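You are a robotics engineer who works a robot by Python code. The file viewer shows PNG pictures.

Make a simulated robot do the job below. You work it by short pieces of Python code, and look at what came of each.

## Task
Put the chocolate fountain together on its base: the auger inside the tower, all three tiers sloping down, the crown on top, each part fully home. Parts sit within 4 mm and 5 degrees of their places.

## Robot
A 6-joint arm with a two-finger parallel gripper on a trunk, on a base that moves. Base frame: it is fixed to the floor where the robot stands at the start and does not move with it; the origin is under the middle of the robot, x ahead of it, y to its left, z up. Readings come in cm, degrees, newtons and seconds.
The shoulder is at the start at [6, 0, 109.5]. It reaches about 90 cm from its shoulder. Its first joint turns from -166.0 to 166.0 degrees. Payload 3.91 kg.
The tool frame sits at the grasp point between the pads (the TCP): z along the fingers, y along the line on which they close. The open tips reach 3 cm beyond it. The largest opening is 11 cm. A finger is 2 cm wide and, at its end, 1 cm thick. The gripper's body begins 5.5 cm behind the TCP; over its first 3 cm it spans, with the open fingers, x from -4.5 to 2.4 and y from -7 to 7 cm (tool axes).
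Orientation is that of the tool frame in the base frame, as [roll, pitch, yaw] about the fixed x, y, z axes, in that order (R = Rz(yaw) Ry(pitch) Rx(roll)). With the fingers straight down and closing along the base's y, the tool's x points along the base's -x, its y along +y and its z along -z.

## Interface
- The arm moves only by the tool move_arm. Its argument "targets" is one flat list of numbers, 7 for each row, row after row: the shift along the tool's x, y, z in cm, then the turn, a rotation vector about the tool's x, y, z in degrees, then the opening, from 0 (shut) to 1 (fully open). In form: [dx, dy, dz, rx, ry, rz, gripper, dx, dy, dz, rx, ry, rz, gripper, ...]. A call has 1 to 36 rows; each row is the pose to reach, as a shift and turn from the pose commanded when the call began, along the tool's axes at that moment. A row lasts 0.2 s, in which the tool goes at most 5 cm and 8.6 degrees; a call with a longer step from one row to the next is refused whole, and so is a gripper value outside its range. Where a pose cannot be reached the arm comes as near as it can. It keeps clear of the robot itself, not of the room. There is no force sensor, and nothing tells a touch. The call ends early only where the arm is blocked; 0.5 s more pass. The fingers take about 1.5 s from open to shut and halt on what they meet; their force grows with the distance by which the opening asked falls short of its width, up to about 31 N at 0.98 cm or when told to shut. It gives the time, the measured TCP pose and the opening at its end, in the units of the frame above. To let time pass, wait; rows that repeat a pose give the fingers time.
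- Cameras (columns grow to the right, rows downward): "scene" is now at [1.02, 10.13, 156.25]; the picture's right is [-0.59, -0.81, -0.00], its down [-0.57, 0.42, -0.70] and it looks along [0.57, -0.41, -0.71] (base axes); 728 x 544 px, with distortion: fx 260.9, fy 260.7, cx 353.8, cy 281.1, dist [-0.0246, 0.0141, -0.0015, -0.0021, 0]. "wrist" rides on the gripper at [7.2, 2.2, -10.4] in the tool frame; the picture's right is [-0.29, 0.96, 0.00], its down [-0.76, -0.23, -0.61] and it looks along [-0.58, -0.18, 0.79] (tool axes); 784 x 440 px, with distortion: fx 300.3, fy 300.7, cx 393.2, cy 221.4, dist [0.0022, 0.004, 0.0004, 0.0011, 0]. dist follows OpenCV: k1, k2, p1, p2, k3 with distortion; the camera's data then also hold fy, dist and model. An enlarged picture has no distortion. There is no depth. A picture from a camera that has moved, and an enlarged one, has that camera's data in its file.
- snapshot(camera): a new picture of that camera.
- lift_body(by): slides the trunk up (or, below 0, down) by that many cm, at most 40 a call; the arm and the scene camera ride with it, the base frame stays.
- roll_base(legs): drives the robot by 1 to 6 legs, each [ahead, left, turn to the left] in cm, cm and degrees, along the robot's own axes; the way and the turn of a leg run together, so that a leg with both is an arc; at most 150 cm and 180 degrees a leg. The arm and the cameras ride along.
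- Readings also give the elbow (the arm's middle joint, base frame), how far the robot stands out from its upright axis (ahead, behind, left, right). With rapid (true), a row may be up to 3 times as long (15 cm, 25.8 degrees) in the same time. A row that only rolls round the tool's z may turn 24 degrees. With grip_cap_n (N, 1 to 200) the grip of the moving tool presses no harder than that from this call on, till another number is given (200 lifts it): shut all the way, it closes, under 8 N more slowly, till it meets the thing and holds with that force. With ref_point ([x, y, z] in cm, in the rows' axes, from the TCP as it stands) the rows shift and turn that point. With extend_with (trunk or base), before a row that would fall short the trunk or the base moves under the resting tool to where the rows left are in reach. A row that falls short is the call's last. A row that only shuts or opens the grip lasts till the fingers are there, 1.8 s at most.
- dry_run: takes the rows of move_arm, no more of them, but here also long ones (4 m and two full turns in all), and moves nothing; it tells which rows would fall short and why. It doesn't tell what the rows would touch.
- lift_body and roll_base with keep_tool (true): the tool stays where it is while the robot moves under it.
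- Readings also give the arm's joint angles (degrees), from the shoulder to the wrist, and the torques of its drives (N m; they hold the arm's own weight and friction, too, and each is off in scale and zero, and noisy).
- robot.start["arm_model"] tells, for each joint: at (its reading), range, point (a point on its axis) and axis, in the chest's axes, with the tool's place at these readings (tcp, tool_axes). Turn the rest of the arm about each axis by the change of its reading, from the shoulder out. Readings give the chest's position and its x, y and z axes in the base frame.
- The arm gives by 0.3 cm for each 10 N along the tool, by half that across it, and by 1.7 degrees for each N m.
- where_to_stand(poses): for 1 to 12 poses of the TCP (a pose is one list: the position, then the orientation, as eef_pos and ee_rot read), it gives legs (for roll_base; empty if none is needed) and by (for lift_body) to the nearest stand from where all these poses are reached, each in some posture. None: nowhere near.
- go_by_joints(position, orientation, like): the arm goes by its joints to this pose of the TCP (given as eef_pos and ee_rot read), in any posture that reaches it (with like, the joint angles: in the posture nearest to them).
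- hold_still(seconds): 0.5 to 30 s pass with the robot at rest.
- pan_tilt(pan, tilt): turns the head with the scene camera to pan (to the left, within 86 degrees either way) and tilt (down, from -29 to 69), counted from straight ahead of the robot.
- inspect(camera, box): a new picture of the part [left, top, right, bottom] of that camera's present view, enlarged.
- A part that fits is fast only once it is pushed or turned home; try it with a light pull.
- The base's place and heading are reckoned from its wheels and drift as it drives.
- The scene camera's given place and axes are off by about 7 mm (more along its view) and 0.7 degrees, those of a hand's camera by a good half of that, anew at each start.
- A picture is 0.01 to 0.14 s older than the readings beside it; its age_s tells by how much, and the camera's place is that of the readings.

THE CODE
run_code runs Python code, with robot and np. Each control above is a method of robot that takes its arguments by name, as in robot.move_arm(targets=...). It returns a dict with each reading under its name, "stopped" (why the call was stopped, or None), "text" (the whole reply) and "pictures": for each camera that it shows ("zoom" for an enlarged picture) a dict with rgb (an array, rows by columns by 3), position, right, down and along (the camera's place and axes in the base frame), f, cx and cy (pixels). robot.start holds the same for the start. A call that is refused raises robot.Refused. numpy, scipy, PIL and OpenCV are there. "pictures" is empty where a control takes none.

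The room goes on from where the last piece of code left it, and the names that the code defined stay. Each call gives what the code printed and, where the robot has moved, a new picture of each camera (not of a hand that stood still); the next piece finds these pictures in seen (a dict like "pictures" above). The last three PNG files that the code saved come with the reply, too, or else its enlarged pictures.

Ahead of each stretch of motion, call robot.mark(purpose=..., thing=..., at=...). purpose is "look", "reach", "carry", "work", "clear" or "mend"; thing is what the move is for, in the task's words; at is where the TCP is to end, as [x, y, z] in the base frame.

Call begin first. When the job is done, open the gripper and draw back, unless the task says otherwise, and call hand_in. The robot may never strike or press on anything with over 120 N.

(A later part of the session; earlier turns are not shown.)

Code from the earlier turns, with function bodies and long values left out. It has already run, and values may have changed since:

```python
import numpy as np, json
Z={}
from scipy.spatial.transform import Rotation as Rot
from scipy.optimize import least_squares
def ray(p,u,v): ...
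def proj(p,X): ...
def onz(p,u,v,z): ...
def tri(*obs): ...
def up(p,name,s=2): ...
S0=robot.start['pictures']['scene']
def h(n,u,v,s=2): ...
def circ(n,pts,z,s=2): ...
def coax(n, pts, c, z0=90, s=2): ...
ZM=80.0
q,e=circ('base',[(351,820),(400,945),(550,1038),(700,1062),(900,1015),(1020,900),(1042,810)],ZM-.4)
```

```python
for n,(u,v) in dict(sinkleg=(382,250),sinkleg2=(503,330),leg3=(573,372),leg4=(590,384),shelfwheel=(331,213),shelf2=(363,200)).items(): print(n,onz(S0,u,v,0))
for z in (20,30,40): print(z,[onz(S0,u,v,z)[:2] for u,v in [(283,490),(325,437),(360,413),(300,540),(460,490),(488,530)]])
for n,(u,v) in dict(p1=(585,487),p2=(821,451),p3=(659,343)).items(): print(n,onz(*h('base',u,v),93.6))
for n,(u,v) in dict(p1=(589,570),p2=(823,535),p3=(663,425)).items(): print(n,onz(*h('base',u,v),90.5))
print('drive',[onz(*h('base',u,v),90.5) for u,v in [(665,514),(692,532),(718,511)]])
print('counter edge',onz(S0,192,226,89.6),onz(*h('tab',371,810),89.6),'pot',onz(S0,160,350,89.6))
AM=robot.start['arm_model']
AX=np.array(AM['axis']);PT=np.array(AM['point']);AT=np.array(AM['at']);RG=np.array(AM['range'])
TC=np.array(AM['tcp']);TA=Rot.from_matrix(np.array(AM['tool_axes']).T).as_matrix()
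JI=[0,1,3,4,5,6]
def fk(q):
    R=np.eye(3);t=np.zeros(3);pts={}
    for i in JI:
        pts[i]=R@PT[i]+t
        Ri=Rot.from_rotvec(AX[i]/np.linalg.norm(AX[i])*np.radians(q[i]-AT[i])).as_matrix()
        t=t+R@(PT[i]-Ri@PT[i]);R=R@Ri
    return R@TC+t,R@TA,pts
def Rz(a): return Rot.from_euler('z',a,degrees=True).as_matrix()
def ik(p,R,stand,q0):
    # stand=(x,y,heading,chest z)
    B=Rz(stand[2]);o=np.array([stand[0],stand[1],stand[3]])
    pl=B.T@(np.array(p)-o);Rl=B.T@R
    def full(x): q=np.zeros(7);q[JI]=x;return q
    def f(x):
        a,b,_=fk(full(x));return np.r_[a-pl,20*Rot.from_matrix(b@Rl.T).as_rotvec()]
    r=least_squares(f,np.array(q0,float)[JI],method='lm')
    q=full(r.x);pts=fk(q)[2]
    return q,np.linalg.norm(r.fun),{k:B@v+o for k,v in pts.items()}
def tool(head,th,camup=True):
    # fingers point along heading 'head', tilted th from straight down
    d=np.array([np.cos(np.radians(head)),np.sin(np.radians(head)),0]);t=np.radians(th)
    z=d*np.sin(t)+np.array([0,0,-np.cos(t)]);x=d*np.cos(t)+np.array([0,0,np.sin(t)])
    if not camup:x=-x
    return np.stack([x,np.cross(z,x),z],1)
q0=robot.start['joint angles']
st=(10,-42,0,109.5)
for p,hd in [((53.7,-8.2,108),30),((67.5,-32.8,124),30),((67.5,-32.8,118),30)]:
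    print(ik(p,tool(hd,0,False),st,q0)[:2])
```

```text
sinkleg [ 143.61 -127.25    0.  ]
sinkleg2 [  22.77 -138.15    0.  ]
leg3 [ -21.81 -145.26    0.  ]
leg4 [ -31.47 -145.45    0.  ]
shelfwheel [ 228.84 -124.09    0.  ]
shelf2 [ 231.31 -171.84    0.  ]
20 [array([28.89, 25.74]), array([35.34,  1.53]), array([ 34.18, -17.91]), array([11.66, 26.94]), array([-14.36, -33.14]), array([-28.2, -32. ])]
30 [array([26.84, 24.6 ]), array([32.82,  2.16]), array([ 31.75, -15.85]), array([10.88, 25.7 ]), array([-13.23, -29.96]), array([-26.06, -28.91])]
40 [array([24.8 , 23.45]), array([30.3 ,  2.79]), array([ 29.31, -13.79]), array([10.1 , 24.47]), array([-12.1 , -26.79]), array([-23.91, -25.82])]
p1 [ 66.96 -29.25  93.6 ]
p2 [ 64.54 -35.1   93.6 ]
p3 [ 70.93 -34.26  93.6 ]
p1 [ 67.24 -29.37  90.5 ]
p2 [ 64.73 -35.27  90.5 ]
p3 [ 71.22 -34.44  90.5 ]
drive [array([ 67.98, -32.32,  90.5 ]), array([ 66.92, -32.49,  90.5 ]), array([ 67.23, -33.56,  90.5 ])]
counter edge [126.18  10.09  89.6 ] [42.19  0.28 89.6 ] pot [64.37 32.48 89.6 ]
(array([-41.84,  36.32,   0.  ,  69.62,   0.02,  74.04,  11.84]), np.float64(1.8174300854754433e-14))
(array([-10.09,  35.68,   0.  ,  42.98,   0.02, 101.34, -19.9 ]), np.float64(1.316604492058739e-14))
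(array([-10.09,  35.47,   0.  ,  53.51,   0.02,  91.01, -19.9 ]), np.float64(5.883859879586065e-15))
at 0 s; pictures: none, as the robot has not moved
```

```python
LOG=[]
def show(r):
    print({k:r.get(k) for k in ['stopped','time_s','eef_pos','ee_rot','finger_gap','joint angles','joint torques','robot x, y, heading','chest position']})
    LOG.append(r);global last;last=r
robot.mark(purpose='reach',thing='auger',at=[53.7,-8.2,108])
r=robot.roll_base(legs=[[10,-42,0]]);show(r)
r=robot.pan_tilt(pan=5,tilt=48);show(r)
print(r['text'])
```

```text
{'stopped': None, 'time_s': 2.7, 'eef_pos': [36.39, -77.98, 114.61], 'ee_rot': [180.0, 0.1, 180.0], 'finger_gap': 10.99, 'joint angles': [59.9, 18.0, 0.0, 84.0, 0.0, 78.0, -59.9], 'joint torques': [0.39, -11.51, -0.43, -7.44, 0.0, -0.17, -0.01], 'robot x, y, heading': [10.07, -43.0, -0.0], 'chest position': [10.1, -42.77, 109.63]}
{'stopped': None, 'time_s': 4.2, 'eef_pos': [36.4, -78.05, 114.54], 'ee_rot': [180.0, 0.1, 180.0], 'finger_gap': 10.99, 'joint angles': [59.9, 18.0, 0.0, 84.0, 0.0, 78.0, -59.9], 'joint torques': [-0.08, -12.12, -0.2, -6.78, -0.01, -0.1, 0.06], 'robot x, y, heading': [10.07, -42.99, -0.0], 'chest position': [10.11, -42.81, 109.63]}
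time_s: 4.2
eef_pos: [36.4, -78.05, 114.54]
ee_rot: [180.0, 0.1, 180.0]
finger_gap: 10.99
joint angles: [59.9, 18.0, 0.0, 84.0, 0.0, 78.0, -59.9]
joint torques: [-0.08, -12.12, -0.2, -6.78, -0.01, -0.1, 0.06]
elbow: [20.05, -50.34, 145.25]
trunk travel left (down, up): [-53.6, 5.4]
robot x, y, heading: [10.07, -42.99, -0.0]
stands out: [31.7, 29.6, 29.6, 42.2]
chest position: [10.11, -42.81, 109.63]
chest axes: [[1.0, -0.0022, -0.0001], [0.0022, 1.0, 0.0002], [0.0001, -0.0002, 1.0]]
head pan, tilt: [4.9, 48.1]
at 4 s; pictures: scene, wrist
```

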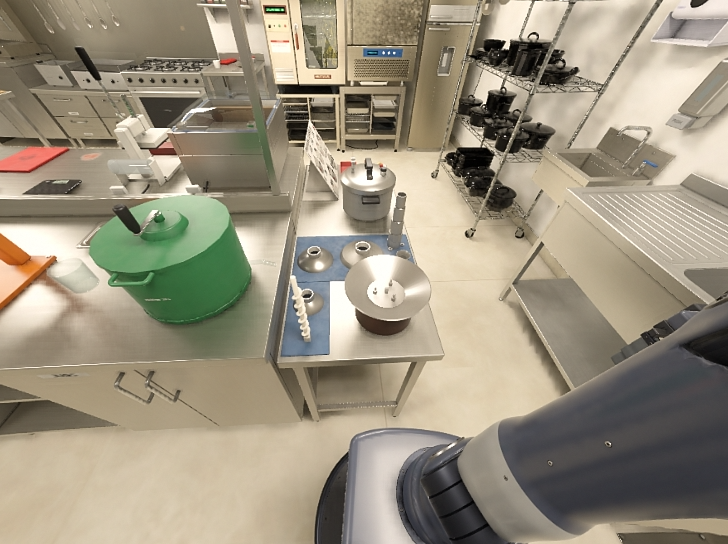

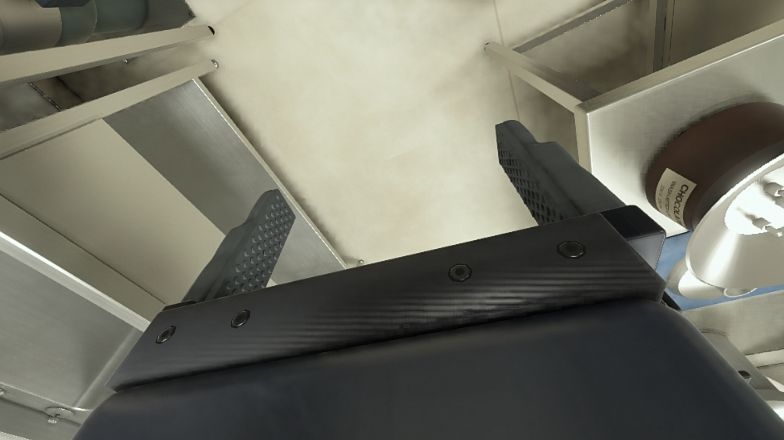

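```python
S1=seen['scene'];W1=seen['wrist']
print({a:b for a,b in S1.items() if a!='rgb'})
def zoom(cam,name,box=None,X=None,w=None,s=2,base=None):
    if box is None:
        p=base if base is not None else seen[cam]
        u,v=proj(p,X)[0];H,W=p['rgb'].shape[:2]
        hh=w*H/W
        u=min(max(u,w/2),W-w/2);v=min(max(v,hh/2),H-hh/2)
        box=[float(u-w/2),float(v-hh/2),float(u+w/2),float(v+hh/2)]
    Z[name]=robot.inspect(camera=cam,box=[int(round(b)) for b in box])['pictures']['zoom'];up(Z[name],name,s)
    Z[name]['cam']=cam;Z[name]['read']=last
    return Z[name]
zoom('scene','b1',[340,245,440,320]);zoom('scene','a1',[255,270,355,350]);zoom('scene','card',[285,115,405,225]);
```

```text
{'position': array([ 12.55, -26.83, 155.84]), 'right': array([ 0.08, -1.  , -0.  ]), 'down': array([-0.74, -0.06, -0.67]), 'along': array([ 0.67,  0.06, -0.74]), 'f': 260.9, 'cx': 353.8, 'cy': 281.1, 'fy': 260.7, 'dist': array([-0.02,  0.01, -0.  , -0.  ,  0.  ]), 'model': 'radial', 'age_s': 0.034}
at 4 s; pictures: b1.png, a1.png, card.png
```

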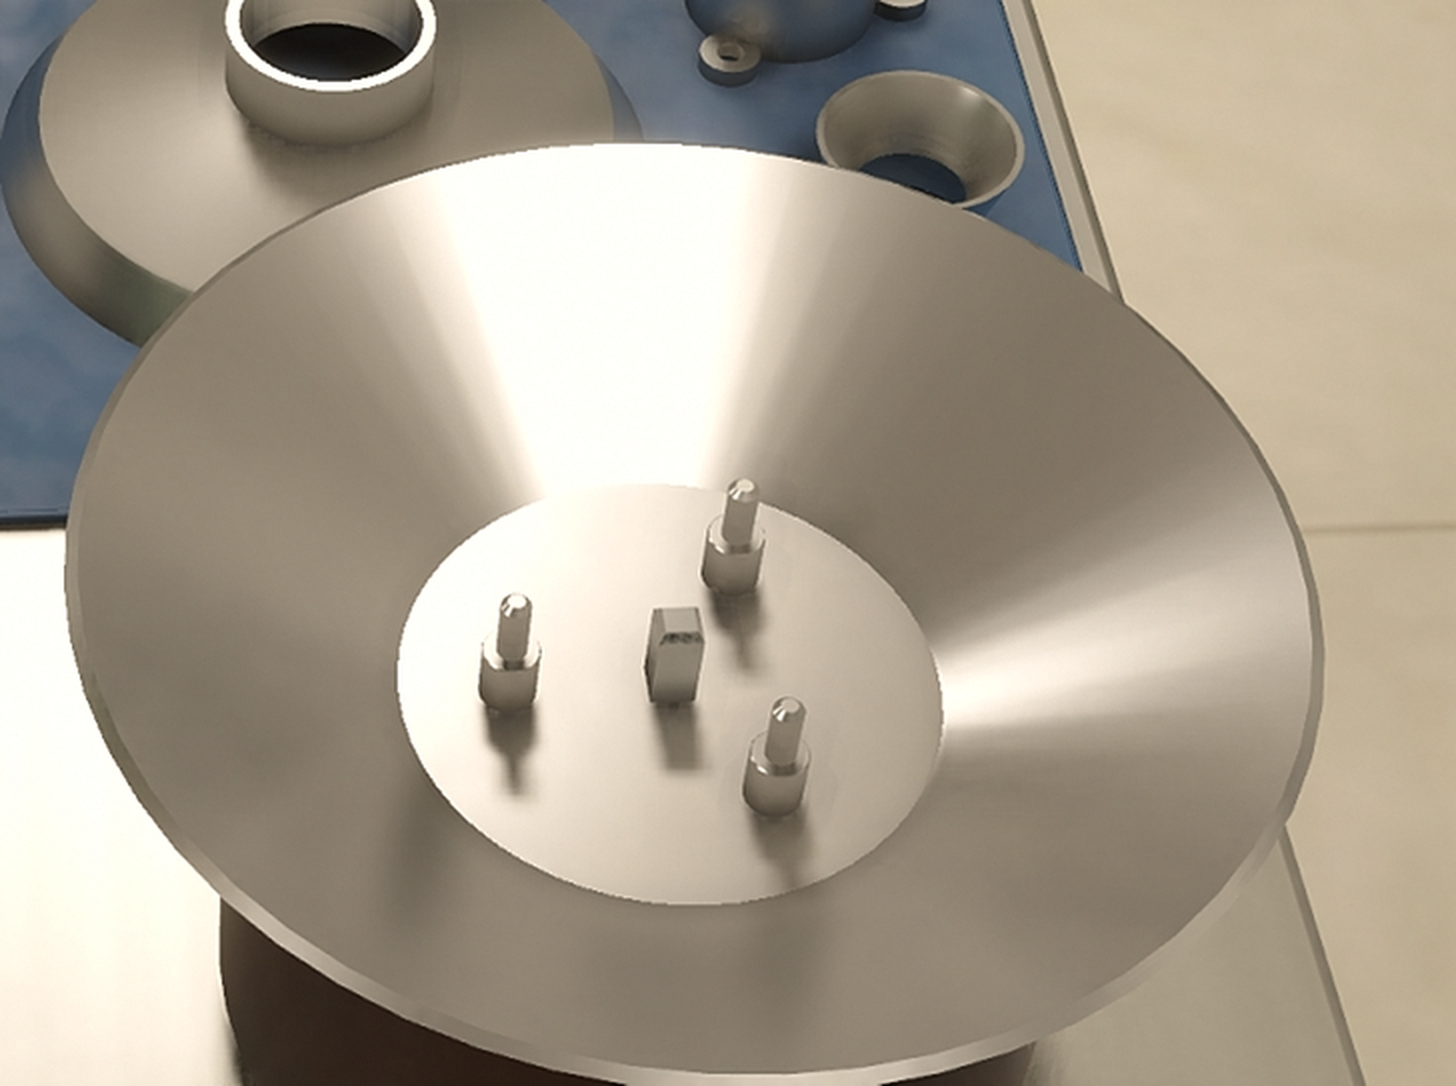

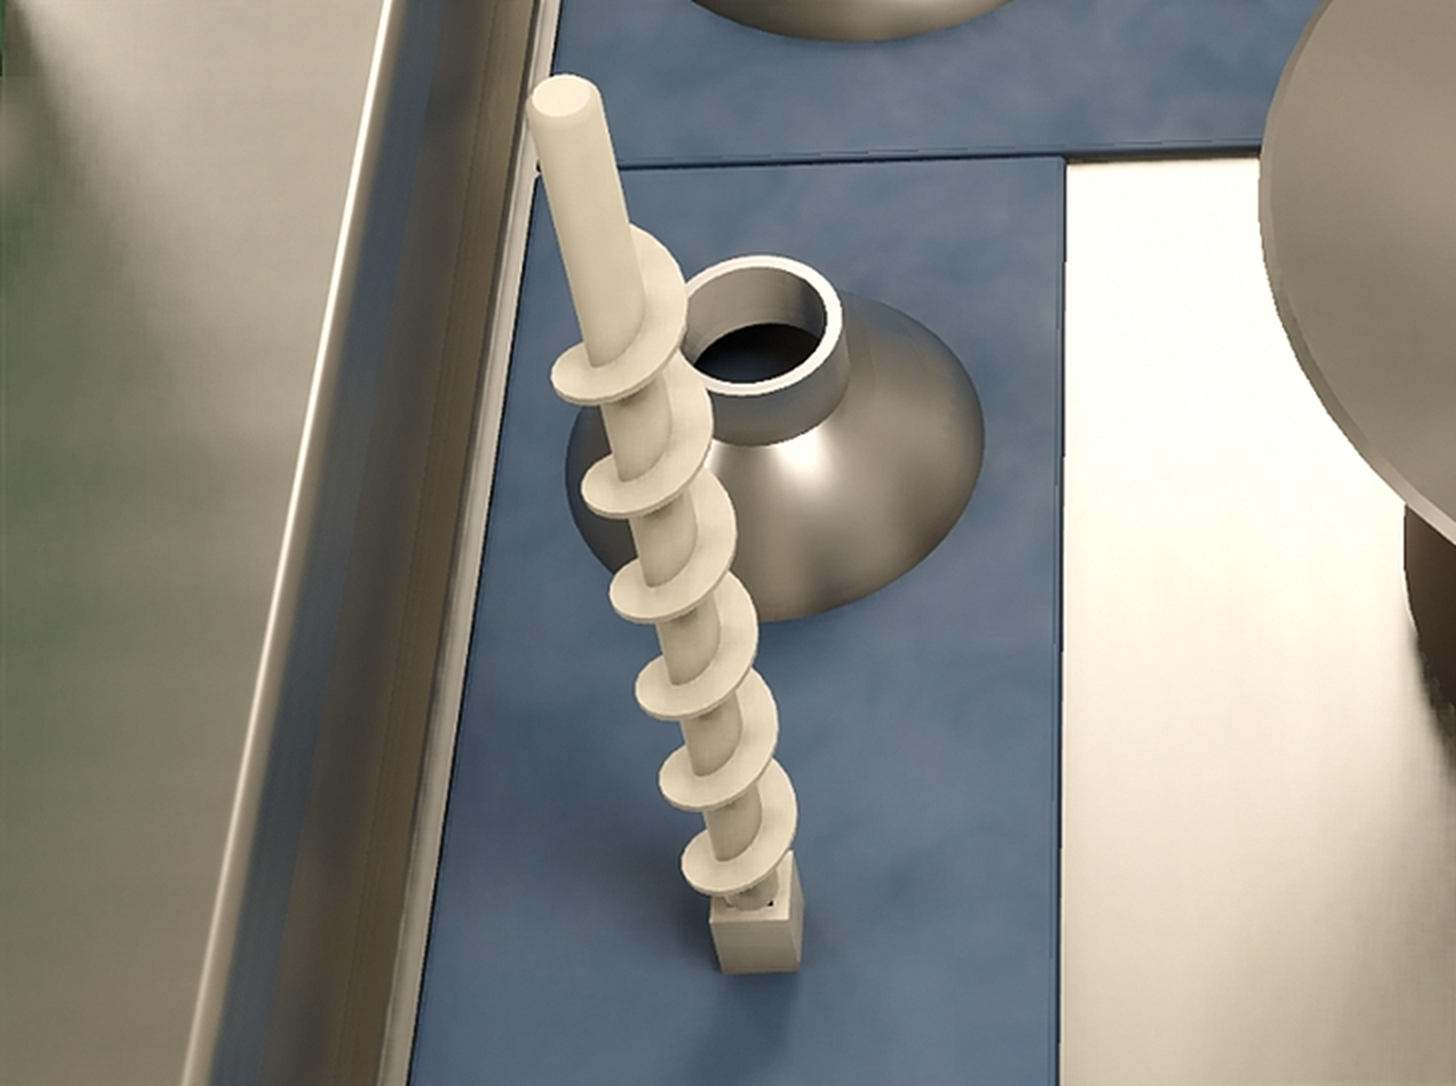

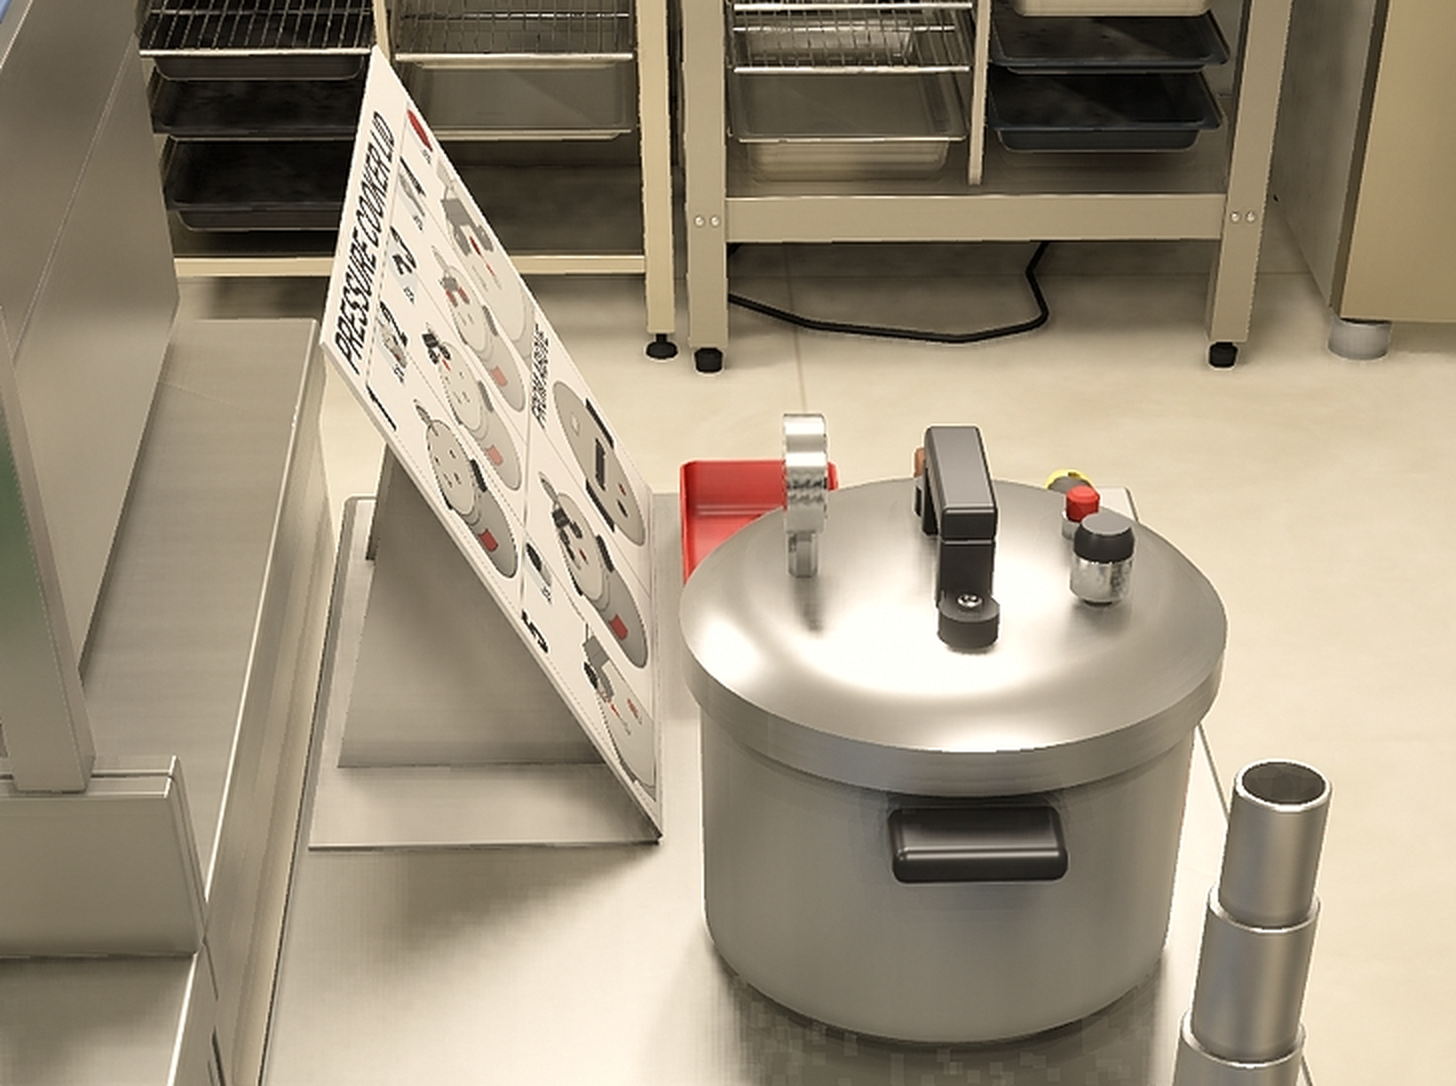

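```python
zoom('scene','d1',[366,278,406,308]);zoom('scene','s1',[290,318,326,345]);zoom('wrist','wb1',[690,150,784,250]);
```

```text
at 4 s; pictures: d1.png, s1.png, wb1.png
```

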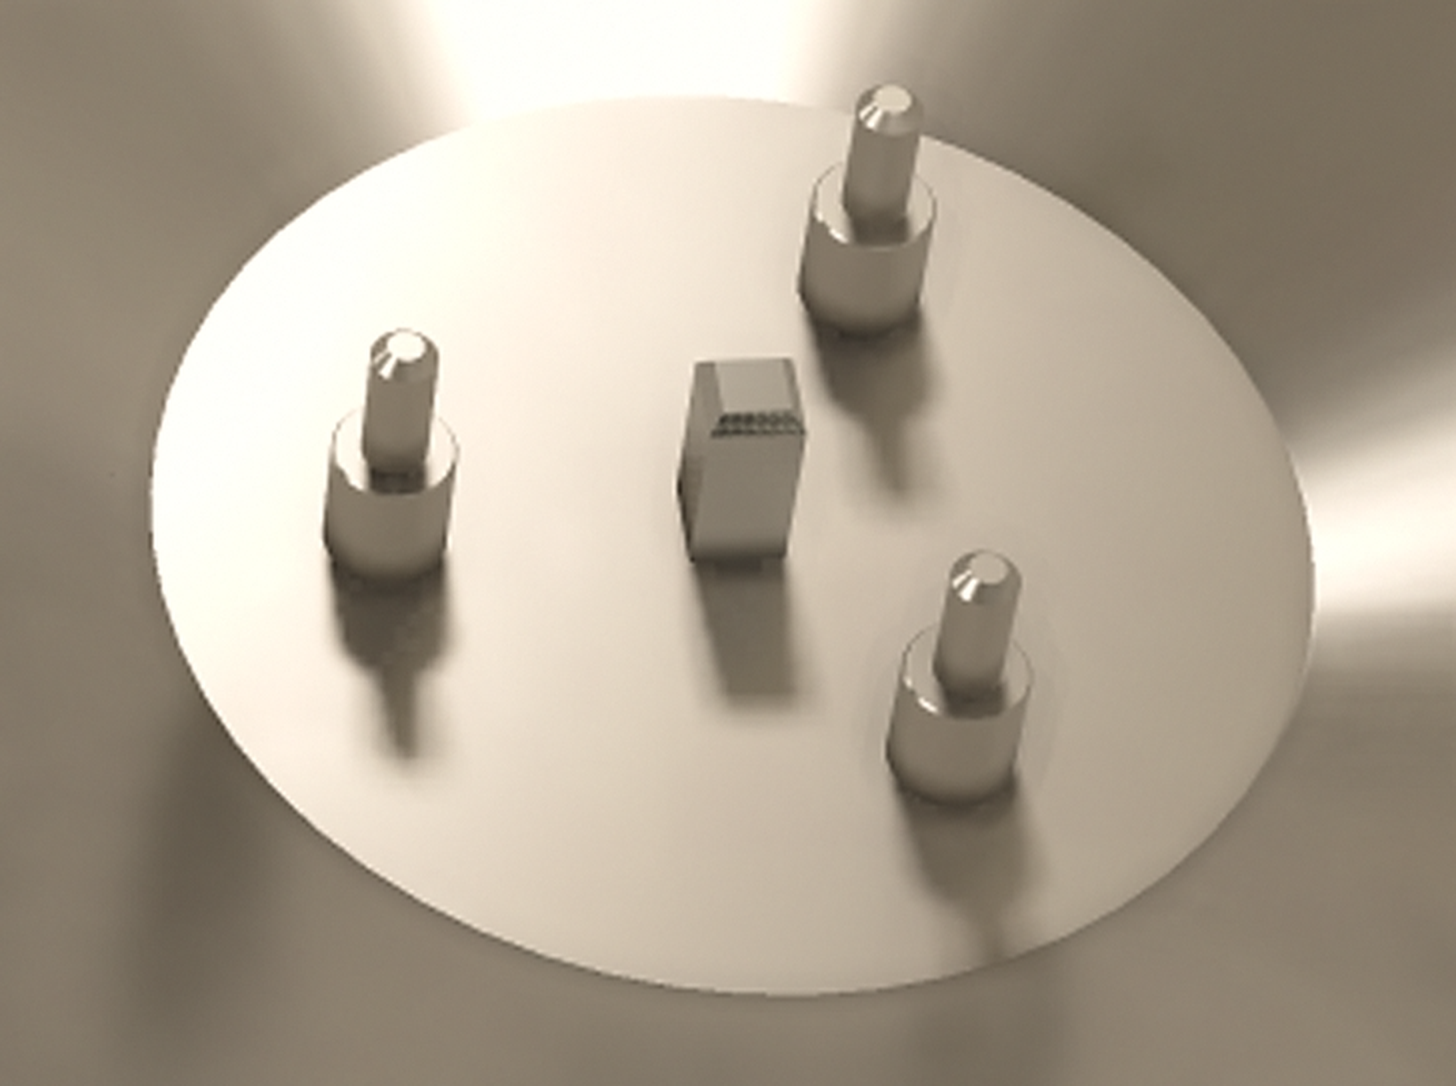

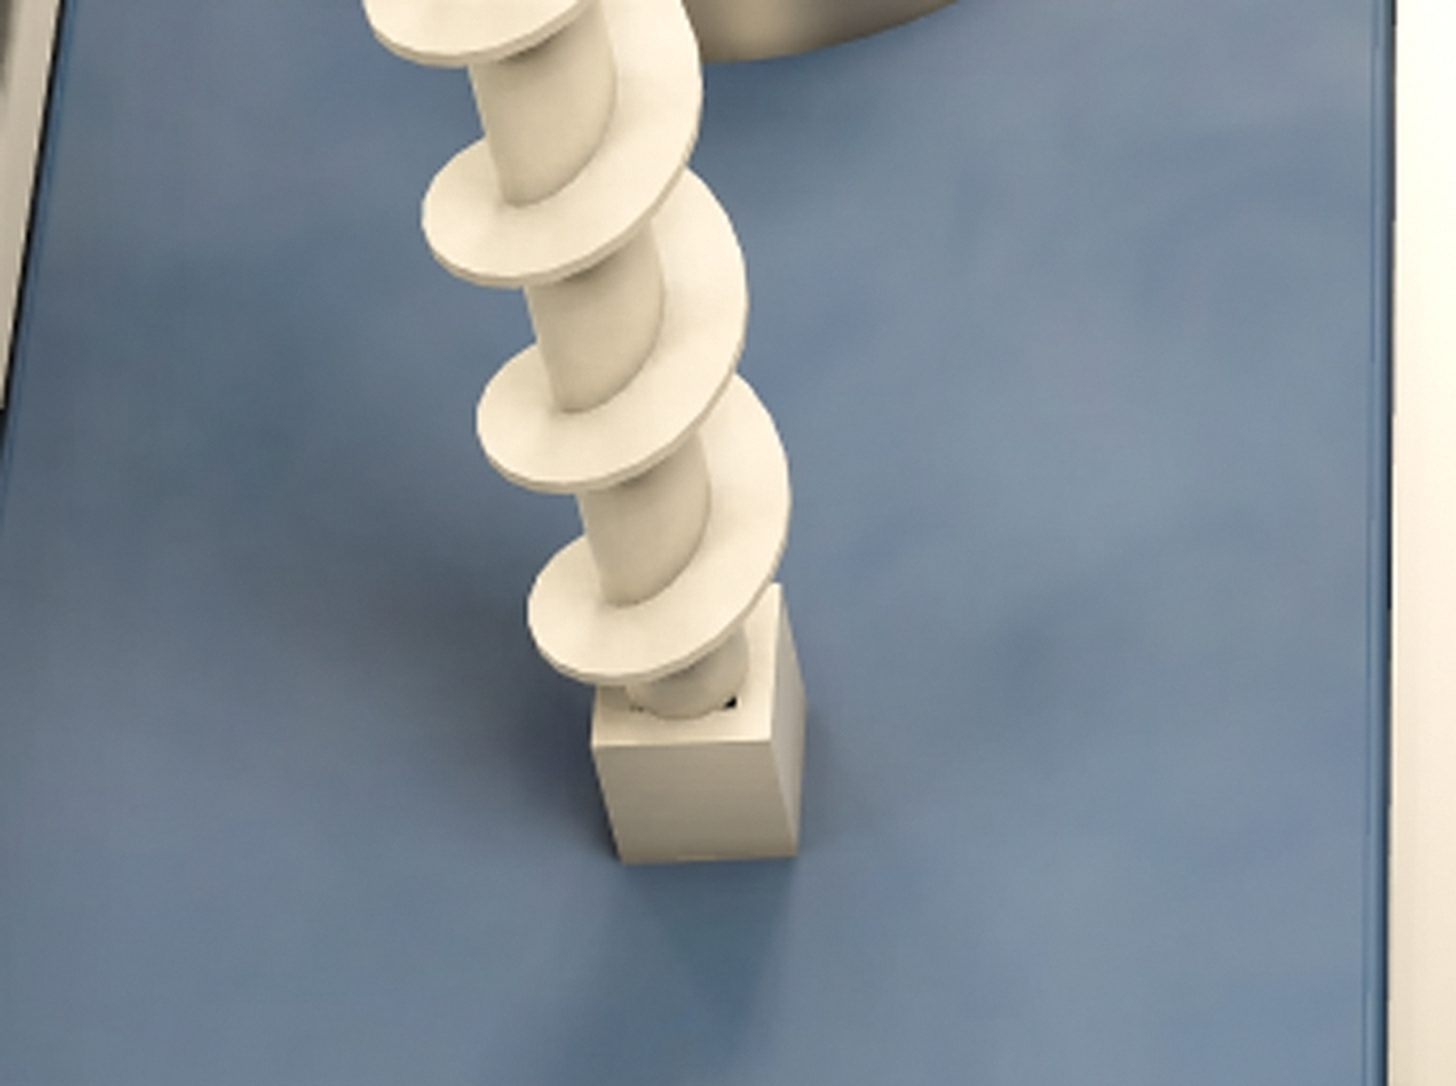

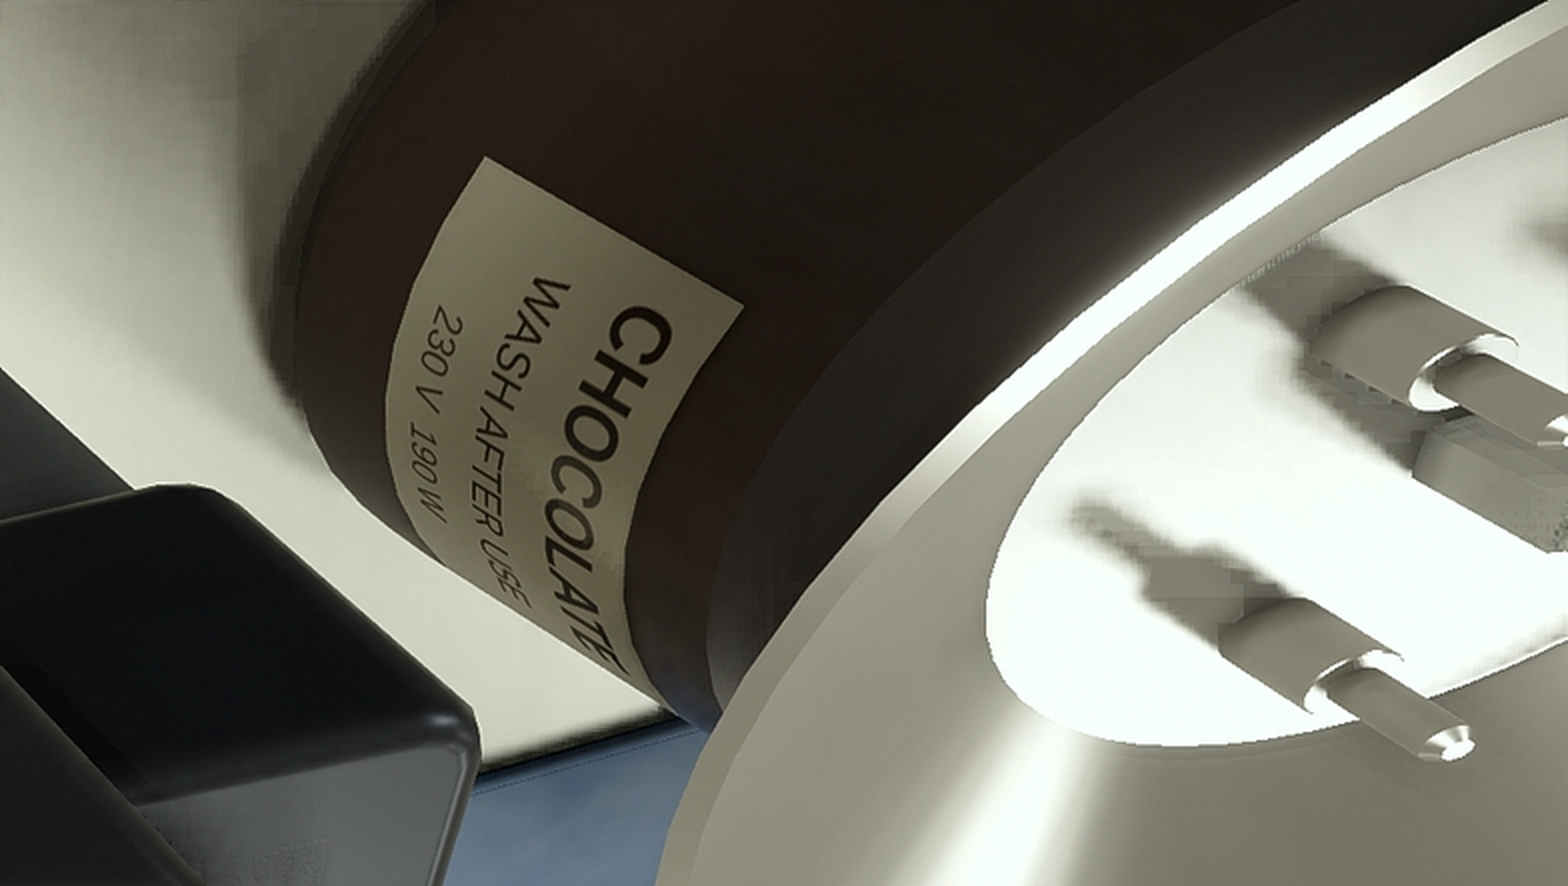

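```python
print('pin far',tri(h('d1',891,100),h('wb1',1456,751)))
q,e=circ('d1',[(152,495),(250,255),(680,95),(1100,232),(1315,585),(1200,850),(790,996),(400,893),(200,680)],90.5);print('floor',q,e)
cB=q
for zz in (93.6,93.8,94.0):
    P=np.array([onz(*h('d1',u,v),zz) for u,v in [(405,347),(891,100),(988,569)]]);print(zz,P.mean(0),np.linalg.norm(P-P.mean(0),axis=1),np.degrees(np.arctan2(*(P-P.mean(0))[:,1::-1].T)))
for zz in (92.3,92.5,92.7):
    P=np.array([onz(*h('d1',u,v),zz) for u,v in [(714,360),(789,358),(797,411),(723,413)]]);print(zz,P.mean(0),P[1]-P[0],P[2]-P[1],P[3]-P[2],P[0]-P[3])
P=np.array([onz(*h('d1',u,v),90.5) for u,v in [(678,488),(691,560),(786,556)]]);print(P,np.diff(P,axis=0))
P=np.array([onz(*h('s1',u,v),80) for u,v in [(621,863),(797,856),(806,700)]]);print('sock bot',P,np.diff(P,axis=0))
for zz in (82,82.2):
  P=np.array([onz(*h('s1',u,v),zz) for u,v in [(592,746),(771,739),(780,584)]]);print('sock top',P,np.diff(P,axis=0),(P[0]+P[2])/2)
print('hole',[onz(*h('s1',u,v),82.1) for u,v in [(632,711),(736,707)]])
for zz in (109,110,110.5):print(onz(*h('a1',562,97),zz))
print(tri(h('a1',562,97),h('auger',664,129),h('w1',1464,811)))
```

```text
pin far (array([ 69.63, -34.07,  93.95]), [0.26, 0.26])
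floor [ 66.94 -32.77   6.11] 0.09909735236627792
93.6 [ 66.92 -32.8   93.6 ] [3.66 3.66 3.69] [  97.39  -22.05 -142.23]
93.8 [ 66.74 -32.78  93.8 ] [3.65 3.64 3.68] [  97.39  -22.05 -142.23]
94.0 [ 66.57 -32.76  94.  ] [3.64 3.63 3.67] [  97.39  -22.05 -142.23]
92.3 [ 67.35 -32.87  92.3 ] [ 0.09 -0.78 -0.  ] [-0.72 -0.08  0.  ] [-0.09  0.77  0.  ] [0.72 0.09 0.  ]
92.5 [ 67.18 -32.86  92.5 ] [ 0.09 -0.78  0.  ] [-0.72 -0.08  0.  ] [-0.09  0.76  0.  ] [0.72 0.09 0.  ]
92.7 [ 67.   -32.84  92.7 ] [ 0.09 -0.78  0.  ] [-0.72 -0.08 -0.  ] [-0.09  0.76  0.  ] [0.71 0.09 0.  ]
[[ 67.4  -32.22  90.5 ]
 [ 66.43 -32.36  90.5 ]
 [ 66.56 -33.36  90.5 ]] [[-0.97 -0.14  0.  ]
 [ 0.14 -1.    0.  ]]
sock bot [[52.71 -7.46 80.  ]
 [52.94 -9.29 80.  ]
 [54.78 -9.03 80.  ]] [[ 0.23 -1.83  0.  ]
 [ 1.84  0.26  0.  ]]
sock top [[52.95 -7.39 82.  ]
 [53.19 -9.22 82.  ]
 [55.   -8.96 82.  ]] [[ 0.23 -1.83  0.  ]
 [ 1.82  0.27  0.  ]] [53.98 -8.17 82.  ]
sock top [[52.84 -7.44 82.2 ]
 [53.08 -9.27 82.2 ]
 [54.89 -9.01 82.2 ]] [[ 0.23 -1.83  0.  ]
 [ 1.81  0.27  0.  ]] [53.86 -8.23 82.2 ]
hole [array([53.33, -7.75, 82.1 ]), array([53.47, -8.81, 82.1 ])]
[ 54.51  -8.27 109.  ]
[ 53.62  -8.66 110.  ]
[ 53.17  -8.86 110.5 ]
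(array([ 53.65,  -8.4 , 109.64]), [0.28, 0.28, 0.54])
at 4 s; pictures: none, as the robot has not moved
```

```python
from scipy.spatial.transform import Slerp
from scipy.ndimage import uniform_filter1d
def meas(r=None):
    r=r or last
    return np.array(r['eef_pos'],float),Rot.from_euler('xyz',r['ee_rot'],degrees=True).as_matrix()
CUR={}
def sync(g=None):
    CUR['p'],CUR['R']=meas()
    if g is not None: CUR['g']=g
def plan(wps,sm=0.5,w=36.):
    # wps: (pos, R or None, opening cm or None, speed cm/s)
    p,R,g=CUR['p'],CUR['R'],CUR['g'];dt=0.02
    P=[p];Q=[Rot.from_matrix(R).as_quat()];G=[g]
    for p2,R2,g2,v in wps:
        p2=p if p2 is None else np.array(p2,float);R2=R if R2 is None else R2;g2=g if g2 is None else g2
        ang=np.degrees(Rot.from_matrix(R.T@R2).magnitude())
        T=max(np.linalg.norm(p2-p)/v,ang/w,abs(g2-g)/7.,dt);n=int(np.ceil(T/dt));s=np.arange(1,n+1)/n
        qs=Slerp([0,1],Rot.from_matrix([R,R2]))(s).as_quat()
        for k in range(n):
            q=qs[k] if qs[k]@Q[-1]>0 else -qs[k]
            P.append(p+(p2-p)*s[k]);Q.append(q);G.append(g+(g2-g)*s[k])
        p,R,g=p2,R2,g2
    A=np.c_[np.array(P),np.array(Q),np.array(G)];m=max(int(sm/dt),1)
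    A=np.r_[np.repeat(A[:1],m-1,0),A,np.repeat(A[-1:],m-1,0)]
    A=np.stack([np.convolve(A[:,j],np.ones(m)/m,'valid') for j in range(8)],1)
    n=max(int(np.ceil((len(A)-1)*dt/0.2)),1);idx=np.round(np.arange(1,n+1)/n*(len(A)-1)).astype(int)
    return [(a[:3],Rot.from_quat(a[3:7]).as_matrix(),a[7]) for a in A[idx]]
def rows(tr):
    p,R=CUR['p'],CUR['R'];out=[]
    for a,b,g in tr: out+=[*(R.T@(a-p)),*np.degrees(Rot.from_matrix(R.T@b).as_rotvec()),min(max(g/11.,0),1)]
    return [float(round(x,4)) for x in out]
def stand(): return (*last['chest position'][:2],np.degrees(np.arctan2(last['chest axes'][0][1],last['chest axes'][0][0])),last['chest position'][2])
def sim(tr,st=None,q=None,every=1):
    q=np.array(last['joint angles'] if q is None else q,float);st=st or stand();out=[]
    for i,(p,R,g) in enumerate(tr):
        q2,e,pts=ik(p,R,st,q);out.append((q2,pts))
        bad=[j for j in JI if not RG[j][0]+1<q2[j]<RG[j][1]-1]
        if i%every==0 or i==len(tr)-1 or bad or e>.01: print(i,p.round(1),q2[JI].round(0),'dq',np.abs(q2-q).max().round(0),'el',pts[3].round(0),'wr',pts[5].round(0),'ERR %.2f'%e if e>.01 else '','LIM%s'%bad if bad else '')
        q=q2
    return out
def run(tr,**kw):
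    while tr:
        part,tr=tr[:36],tr[36:]
        r=robot.move_arm(targets=rows(part),**kw);show(r)
        CUR['p'],CUR['R'],CUR['g']=part[-1]
        if r['stopped']: print(r['text']);break
    p,R=meas();print('off',p-CUR['p'],np.degrees(Rot.from_matrix(R@CUR['R'].T).as_rotvec()))
    return r
def go(wps,sm=0.5,**kw): return run(plan(wps,sm),**kw)
sync(11.)
RA=tool(0,0,False)
tr=plan([((52,-55,116),RA,9,22),((55,-35,117),RA,8,22)])
sim(tr,every=3)
robot.mark(purpose='reach',thing='auger',at=[53.7,-8.3,108])
r=run(tr);print(r['pictures'].keys())
```

```text
0 [ 36.9 -77.3 114.6] [ 59.  18.  85.   0.  77. -59.] dq 1.0 el [ 20. -50. 145.] wr [ 37. -77. 135.]  
3 [ 43.  -68.3 115.2] [ 43.  12.  90.   0.  77. -44.] dq 6.0 el [ 20. -46. 146.] wr [ 43. -68. 136.]  
6 [ 50.  -57.9 115.8] [ 24.  12.  89.   0.  79. -24.] dq 7.0 el [ 20. -45. 146.] wr [ 50. -58. 136.]  
9 [ 53.3 -46.5 116.4] [ 6. 12. 88.  0. 80. -6.] dq 6.0 el [ 21. -43. 146.] wr [ 53. -46. 137.]  
12 [ 54.9 -35.9 117. ] [-10.  15.  84.   0.  81.  10.] dq 3.0 el [ 23. -42. 146.] wr [ 55. -36. 137.]  
13 [ 55. -35. 117.] [-11.  16.  83.   0.  81.  11.] dq 1.0 el [ 23. -41. 146.] wr [ 55. -35. 137.]  
{'stopped': None, 'time_s': 8.1, 'eef_pos': [55.07, -34.95, 116.96], 'ee_rot': [-179.9, -0.1, 179.7], 'finger_gap': 8.0, 'joint angles': [-11.4, 15.6, 0.0, 82.7, -0.1, 81.9, 11.5], 'joint torques': [-0.18, -11.9, -0.62, -6.65, 0.09, 0.03, 0.01], 'robot x, y, heading': [10.07, -42.99, -0.0], 'chest position': [10.15, -42.72, 109.63]}
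off [ 0.07  0.05 -0.04] [-0.1  0.1 -0.3]
dict_keys([])
at 8 s; pictures: scene, wrist
```

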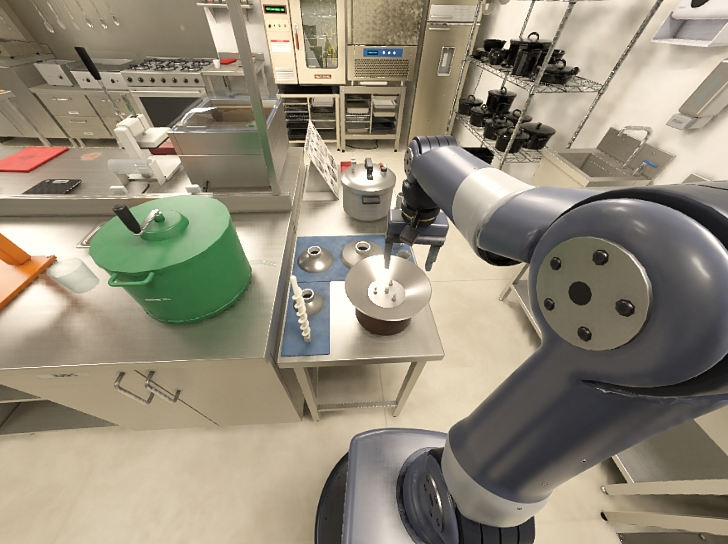

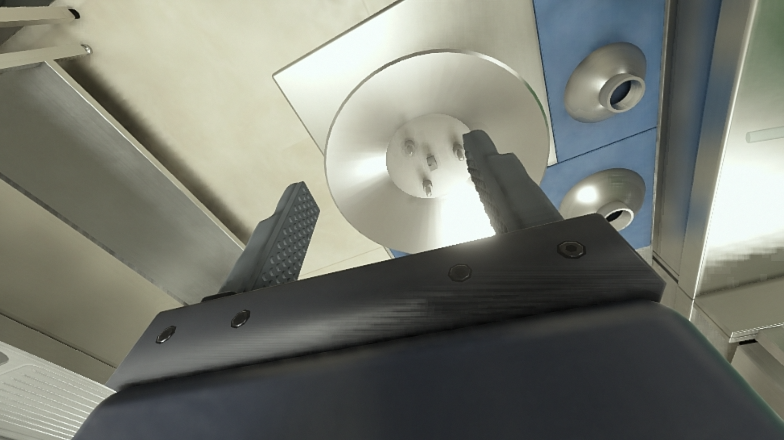

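```python
S2=seen['scene'];W2=seen['wrist']
zoom('wrist','wd2',[365,110,505,205]);zoom('wrist','wa2',[560,20,784,160]);zoom('scene','h2',[365,185,475,275]);
```

```text
at 8 s; pictures: wd2.png, wa2.png, h2.png
```

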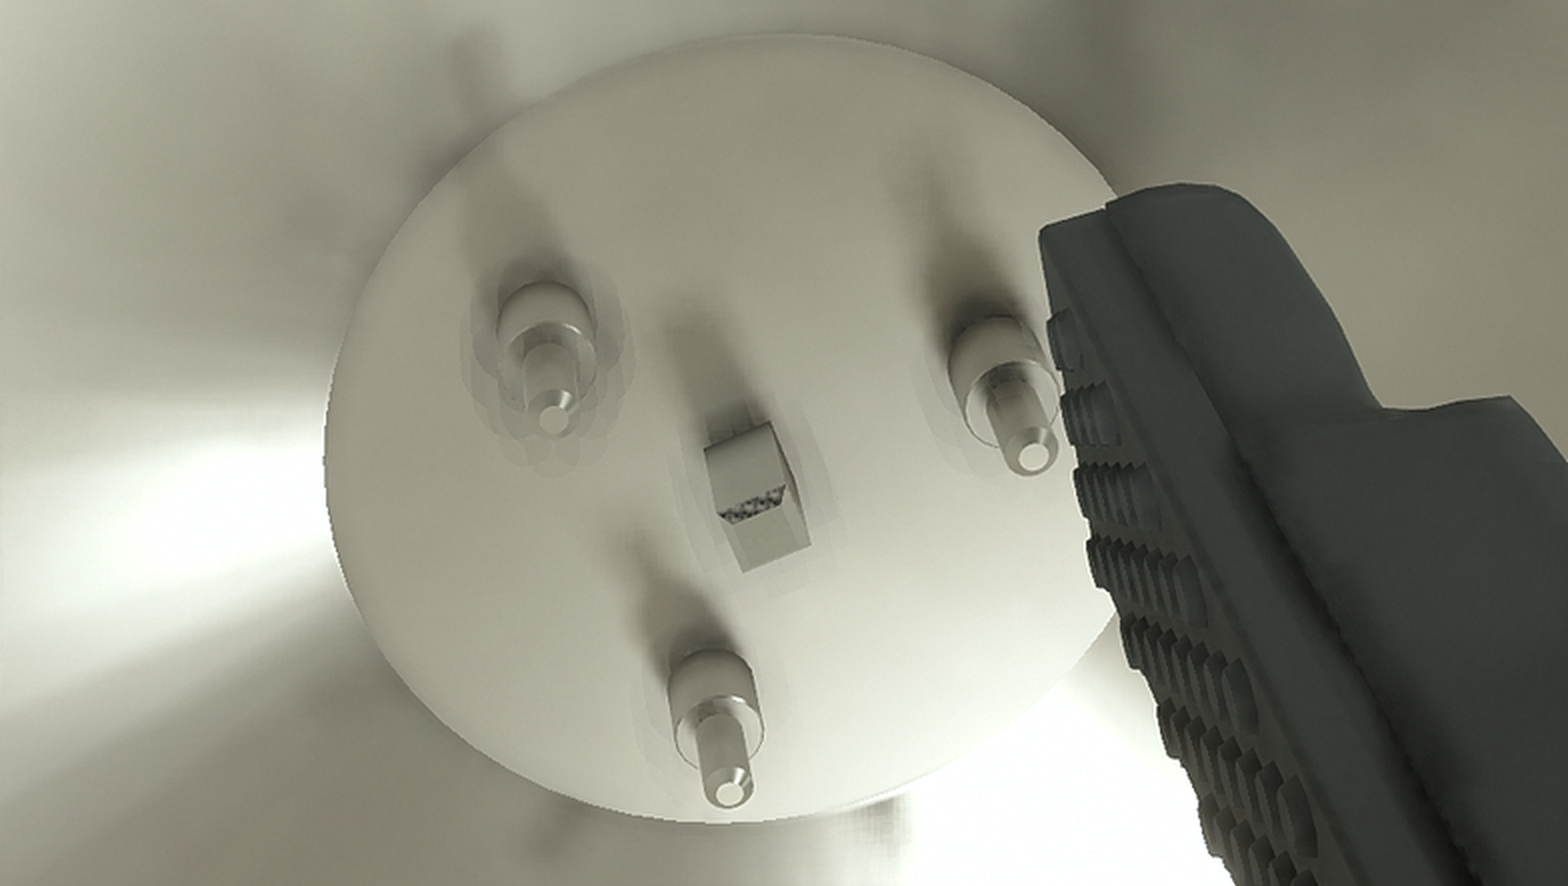

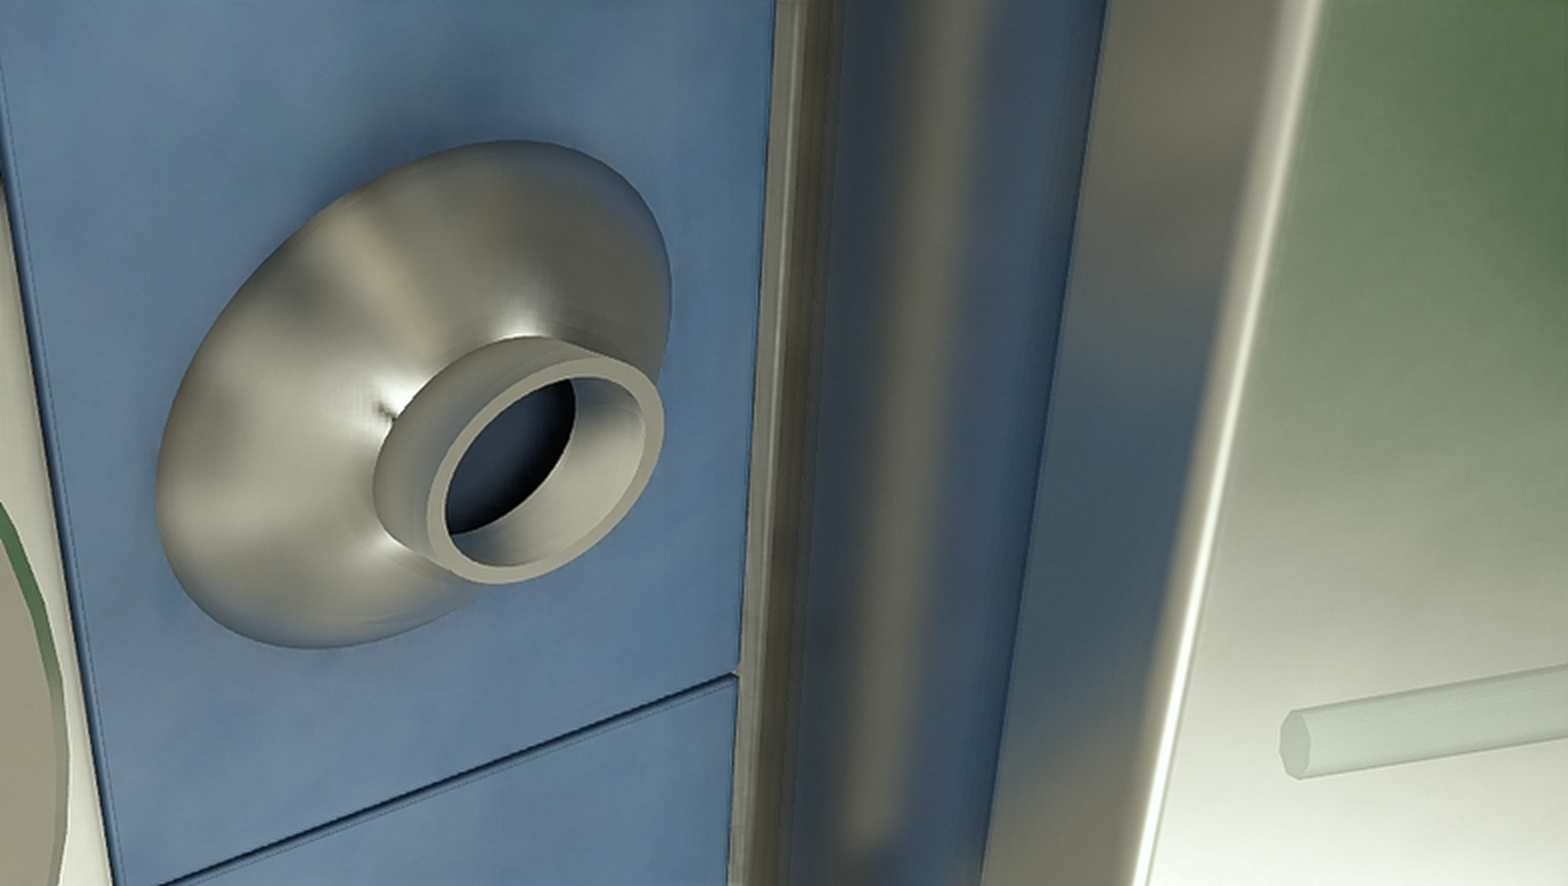

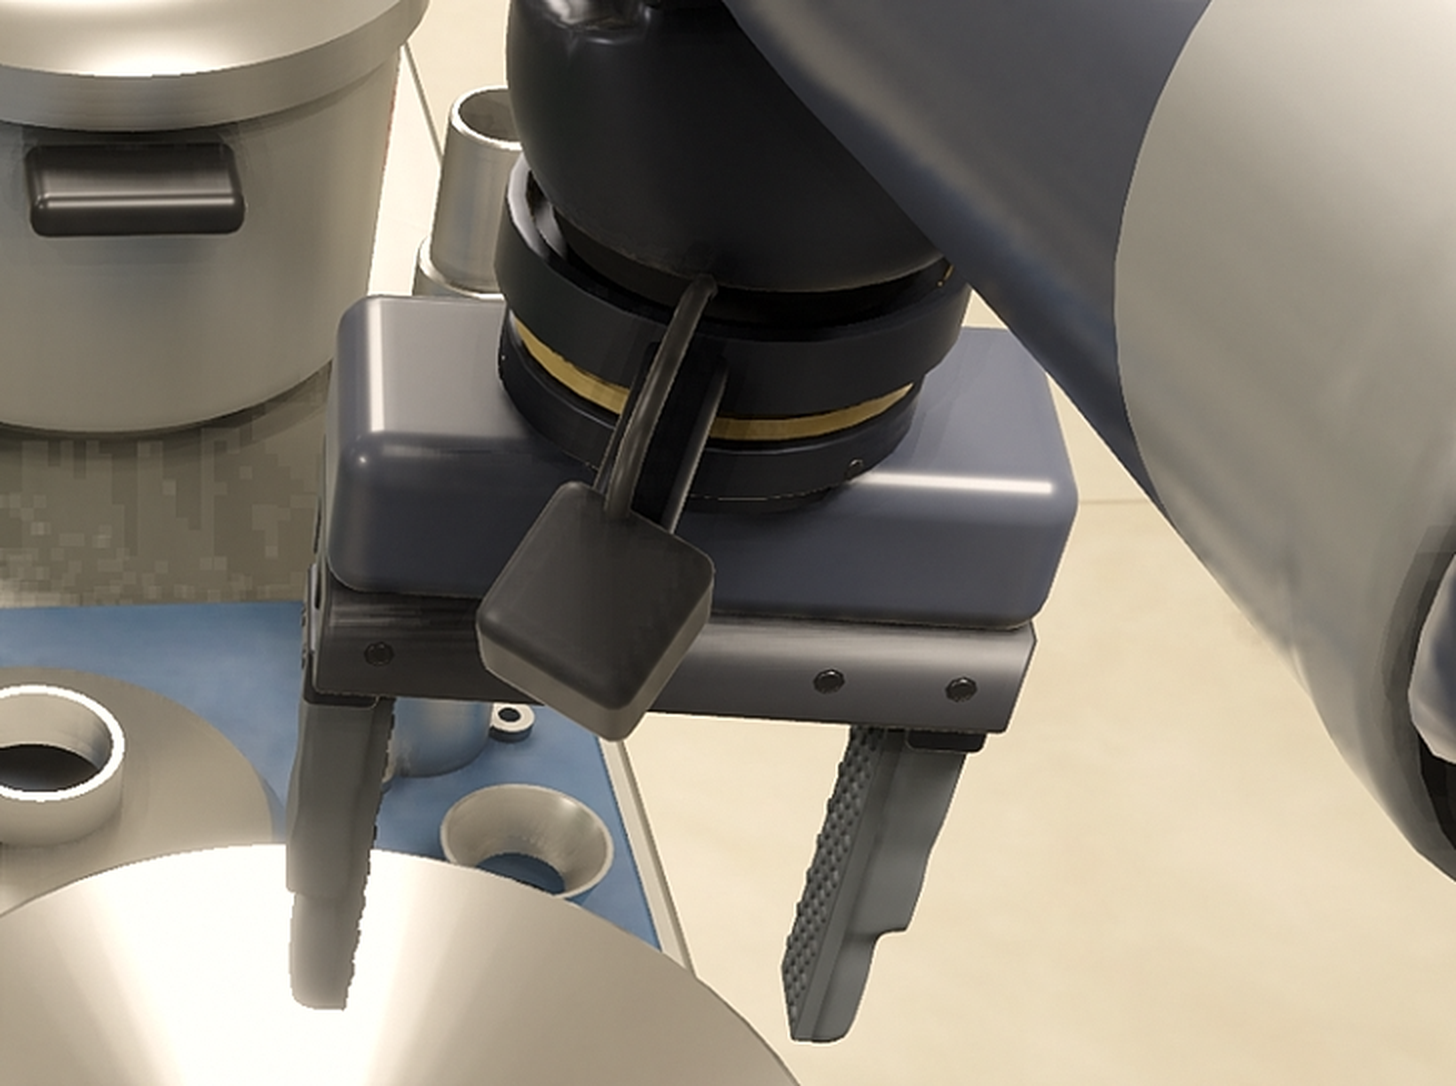

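```python
zoom('wrist','fL2',[210,170,380,300]);zoom('wrist','fR2',[430,120,600,250]);zoom('wrist','wc2',[250,0,570,180]);
```

```text
at 8 s; pictures: fL2.png, fR2.png, wc2.png
```

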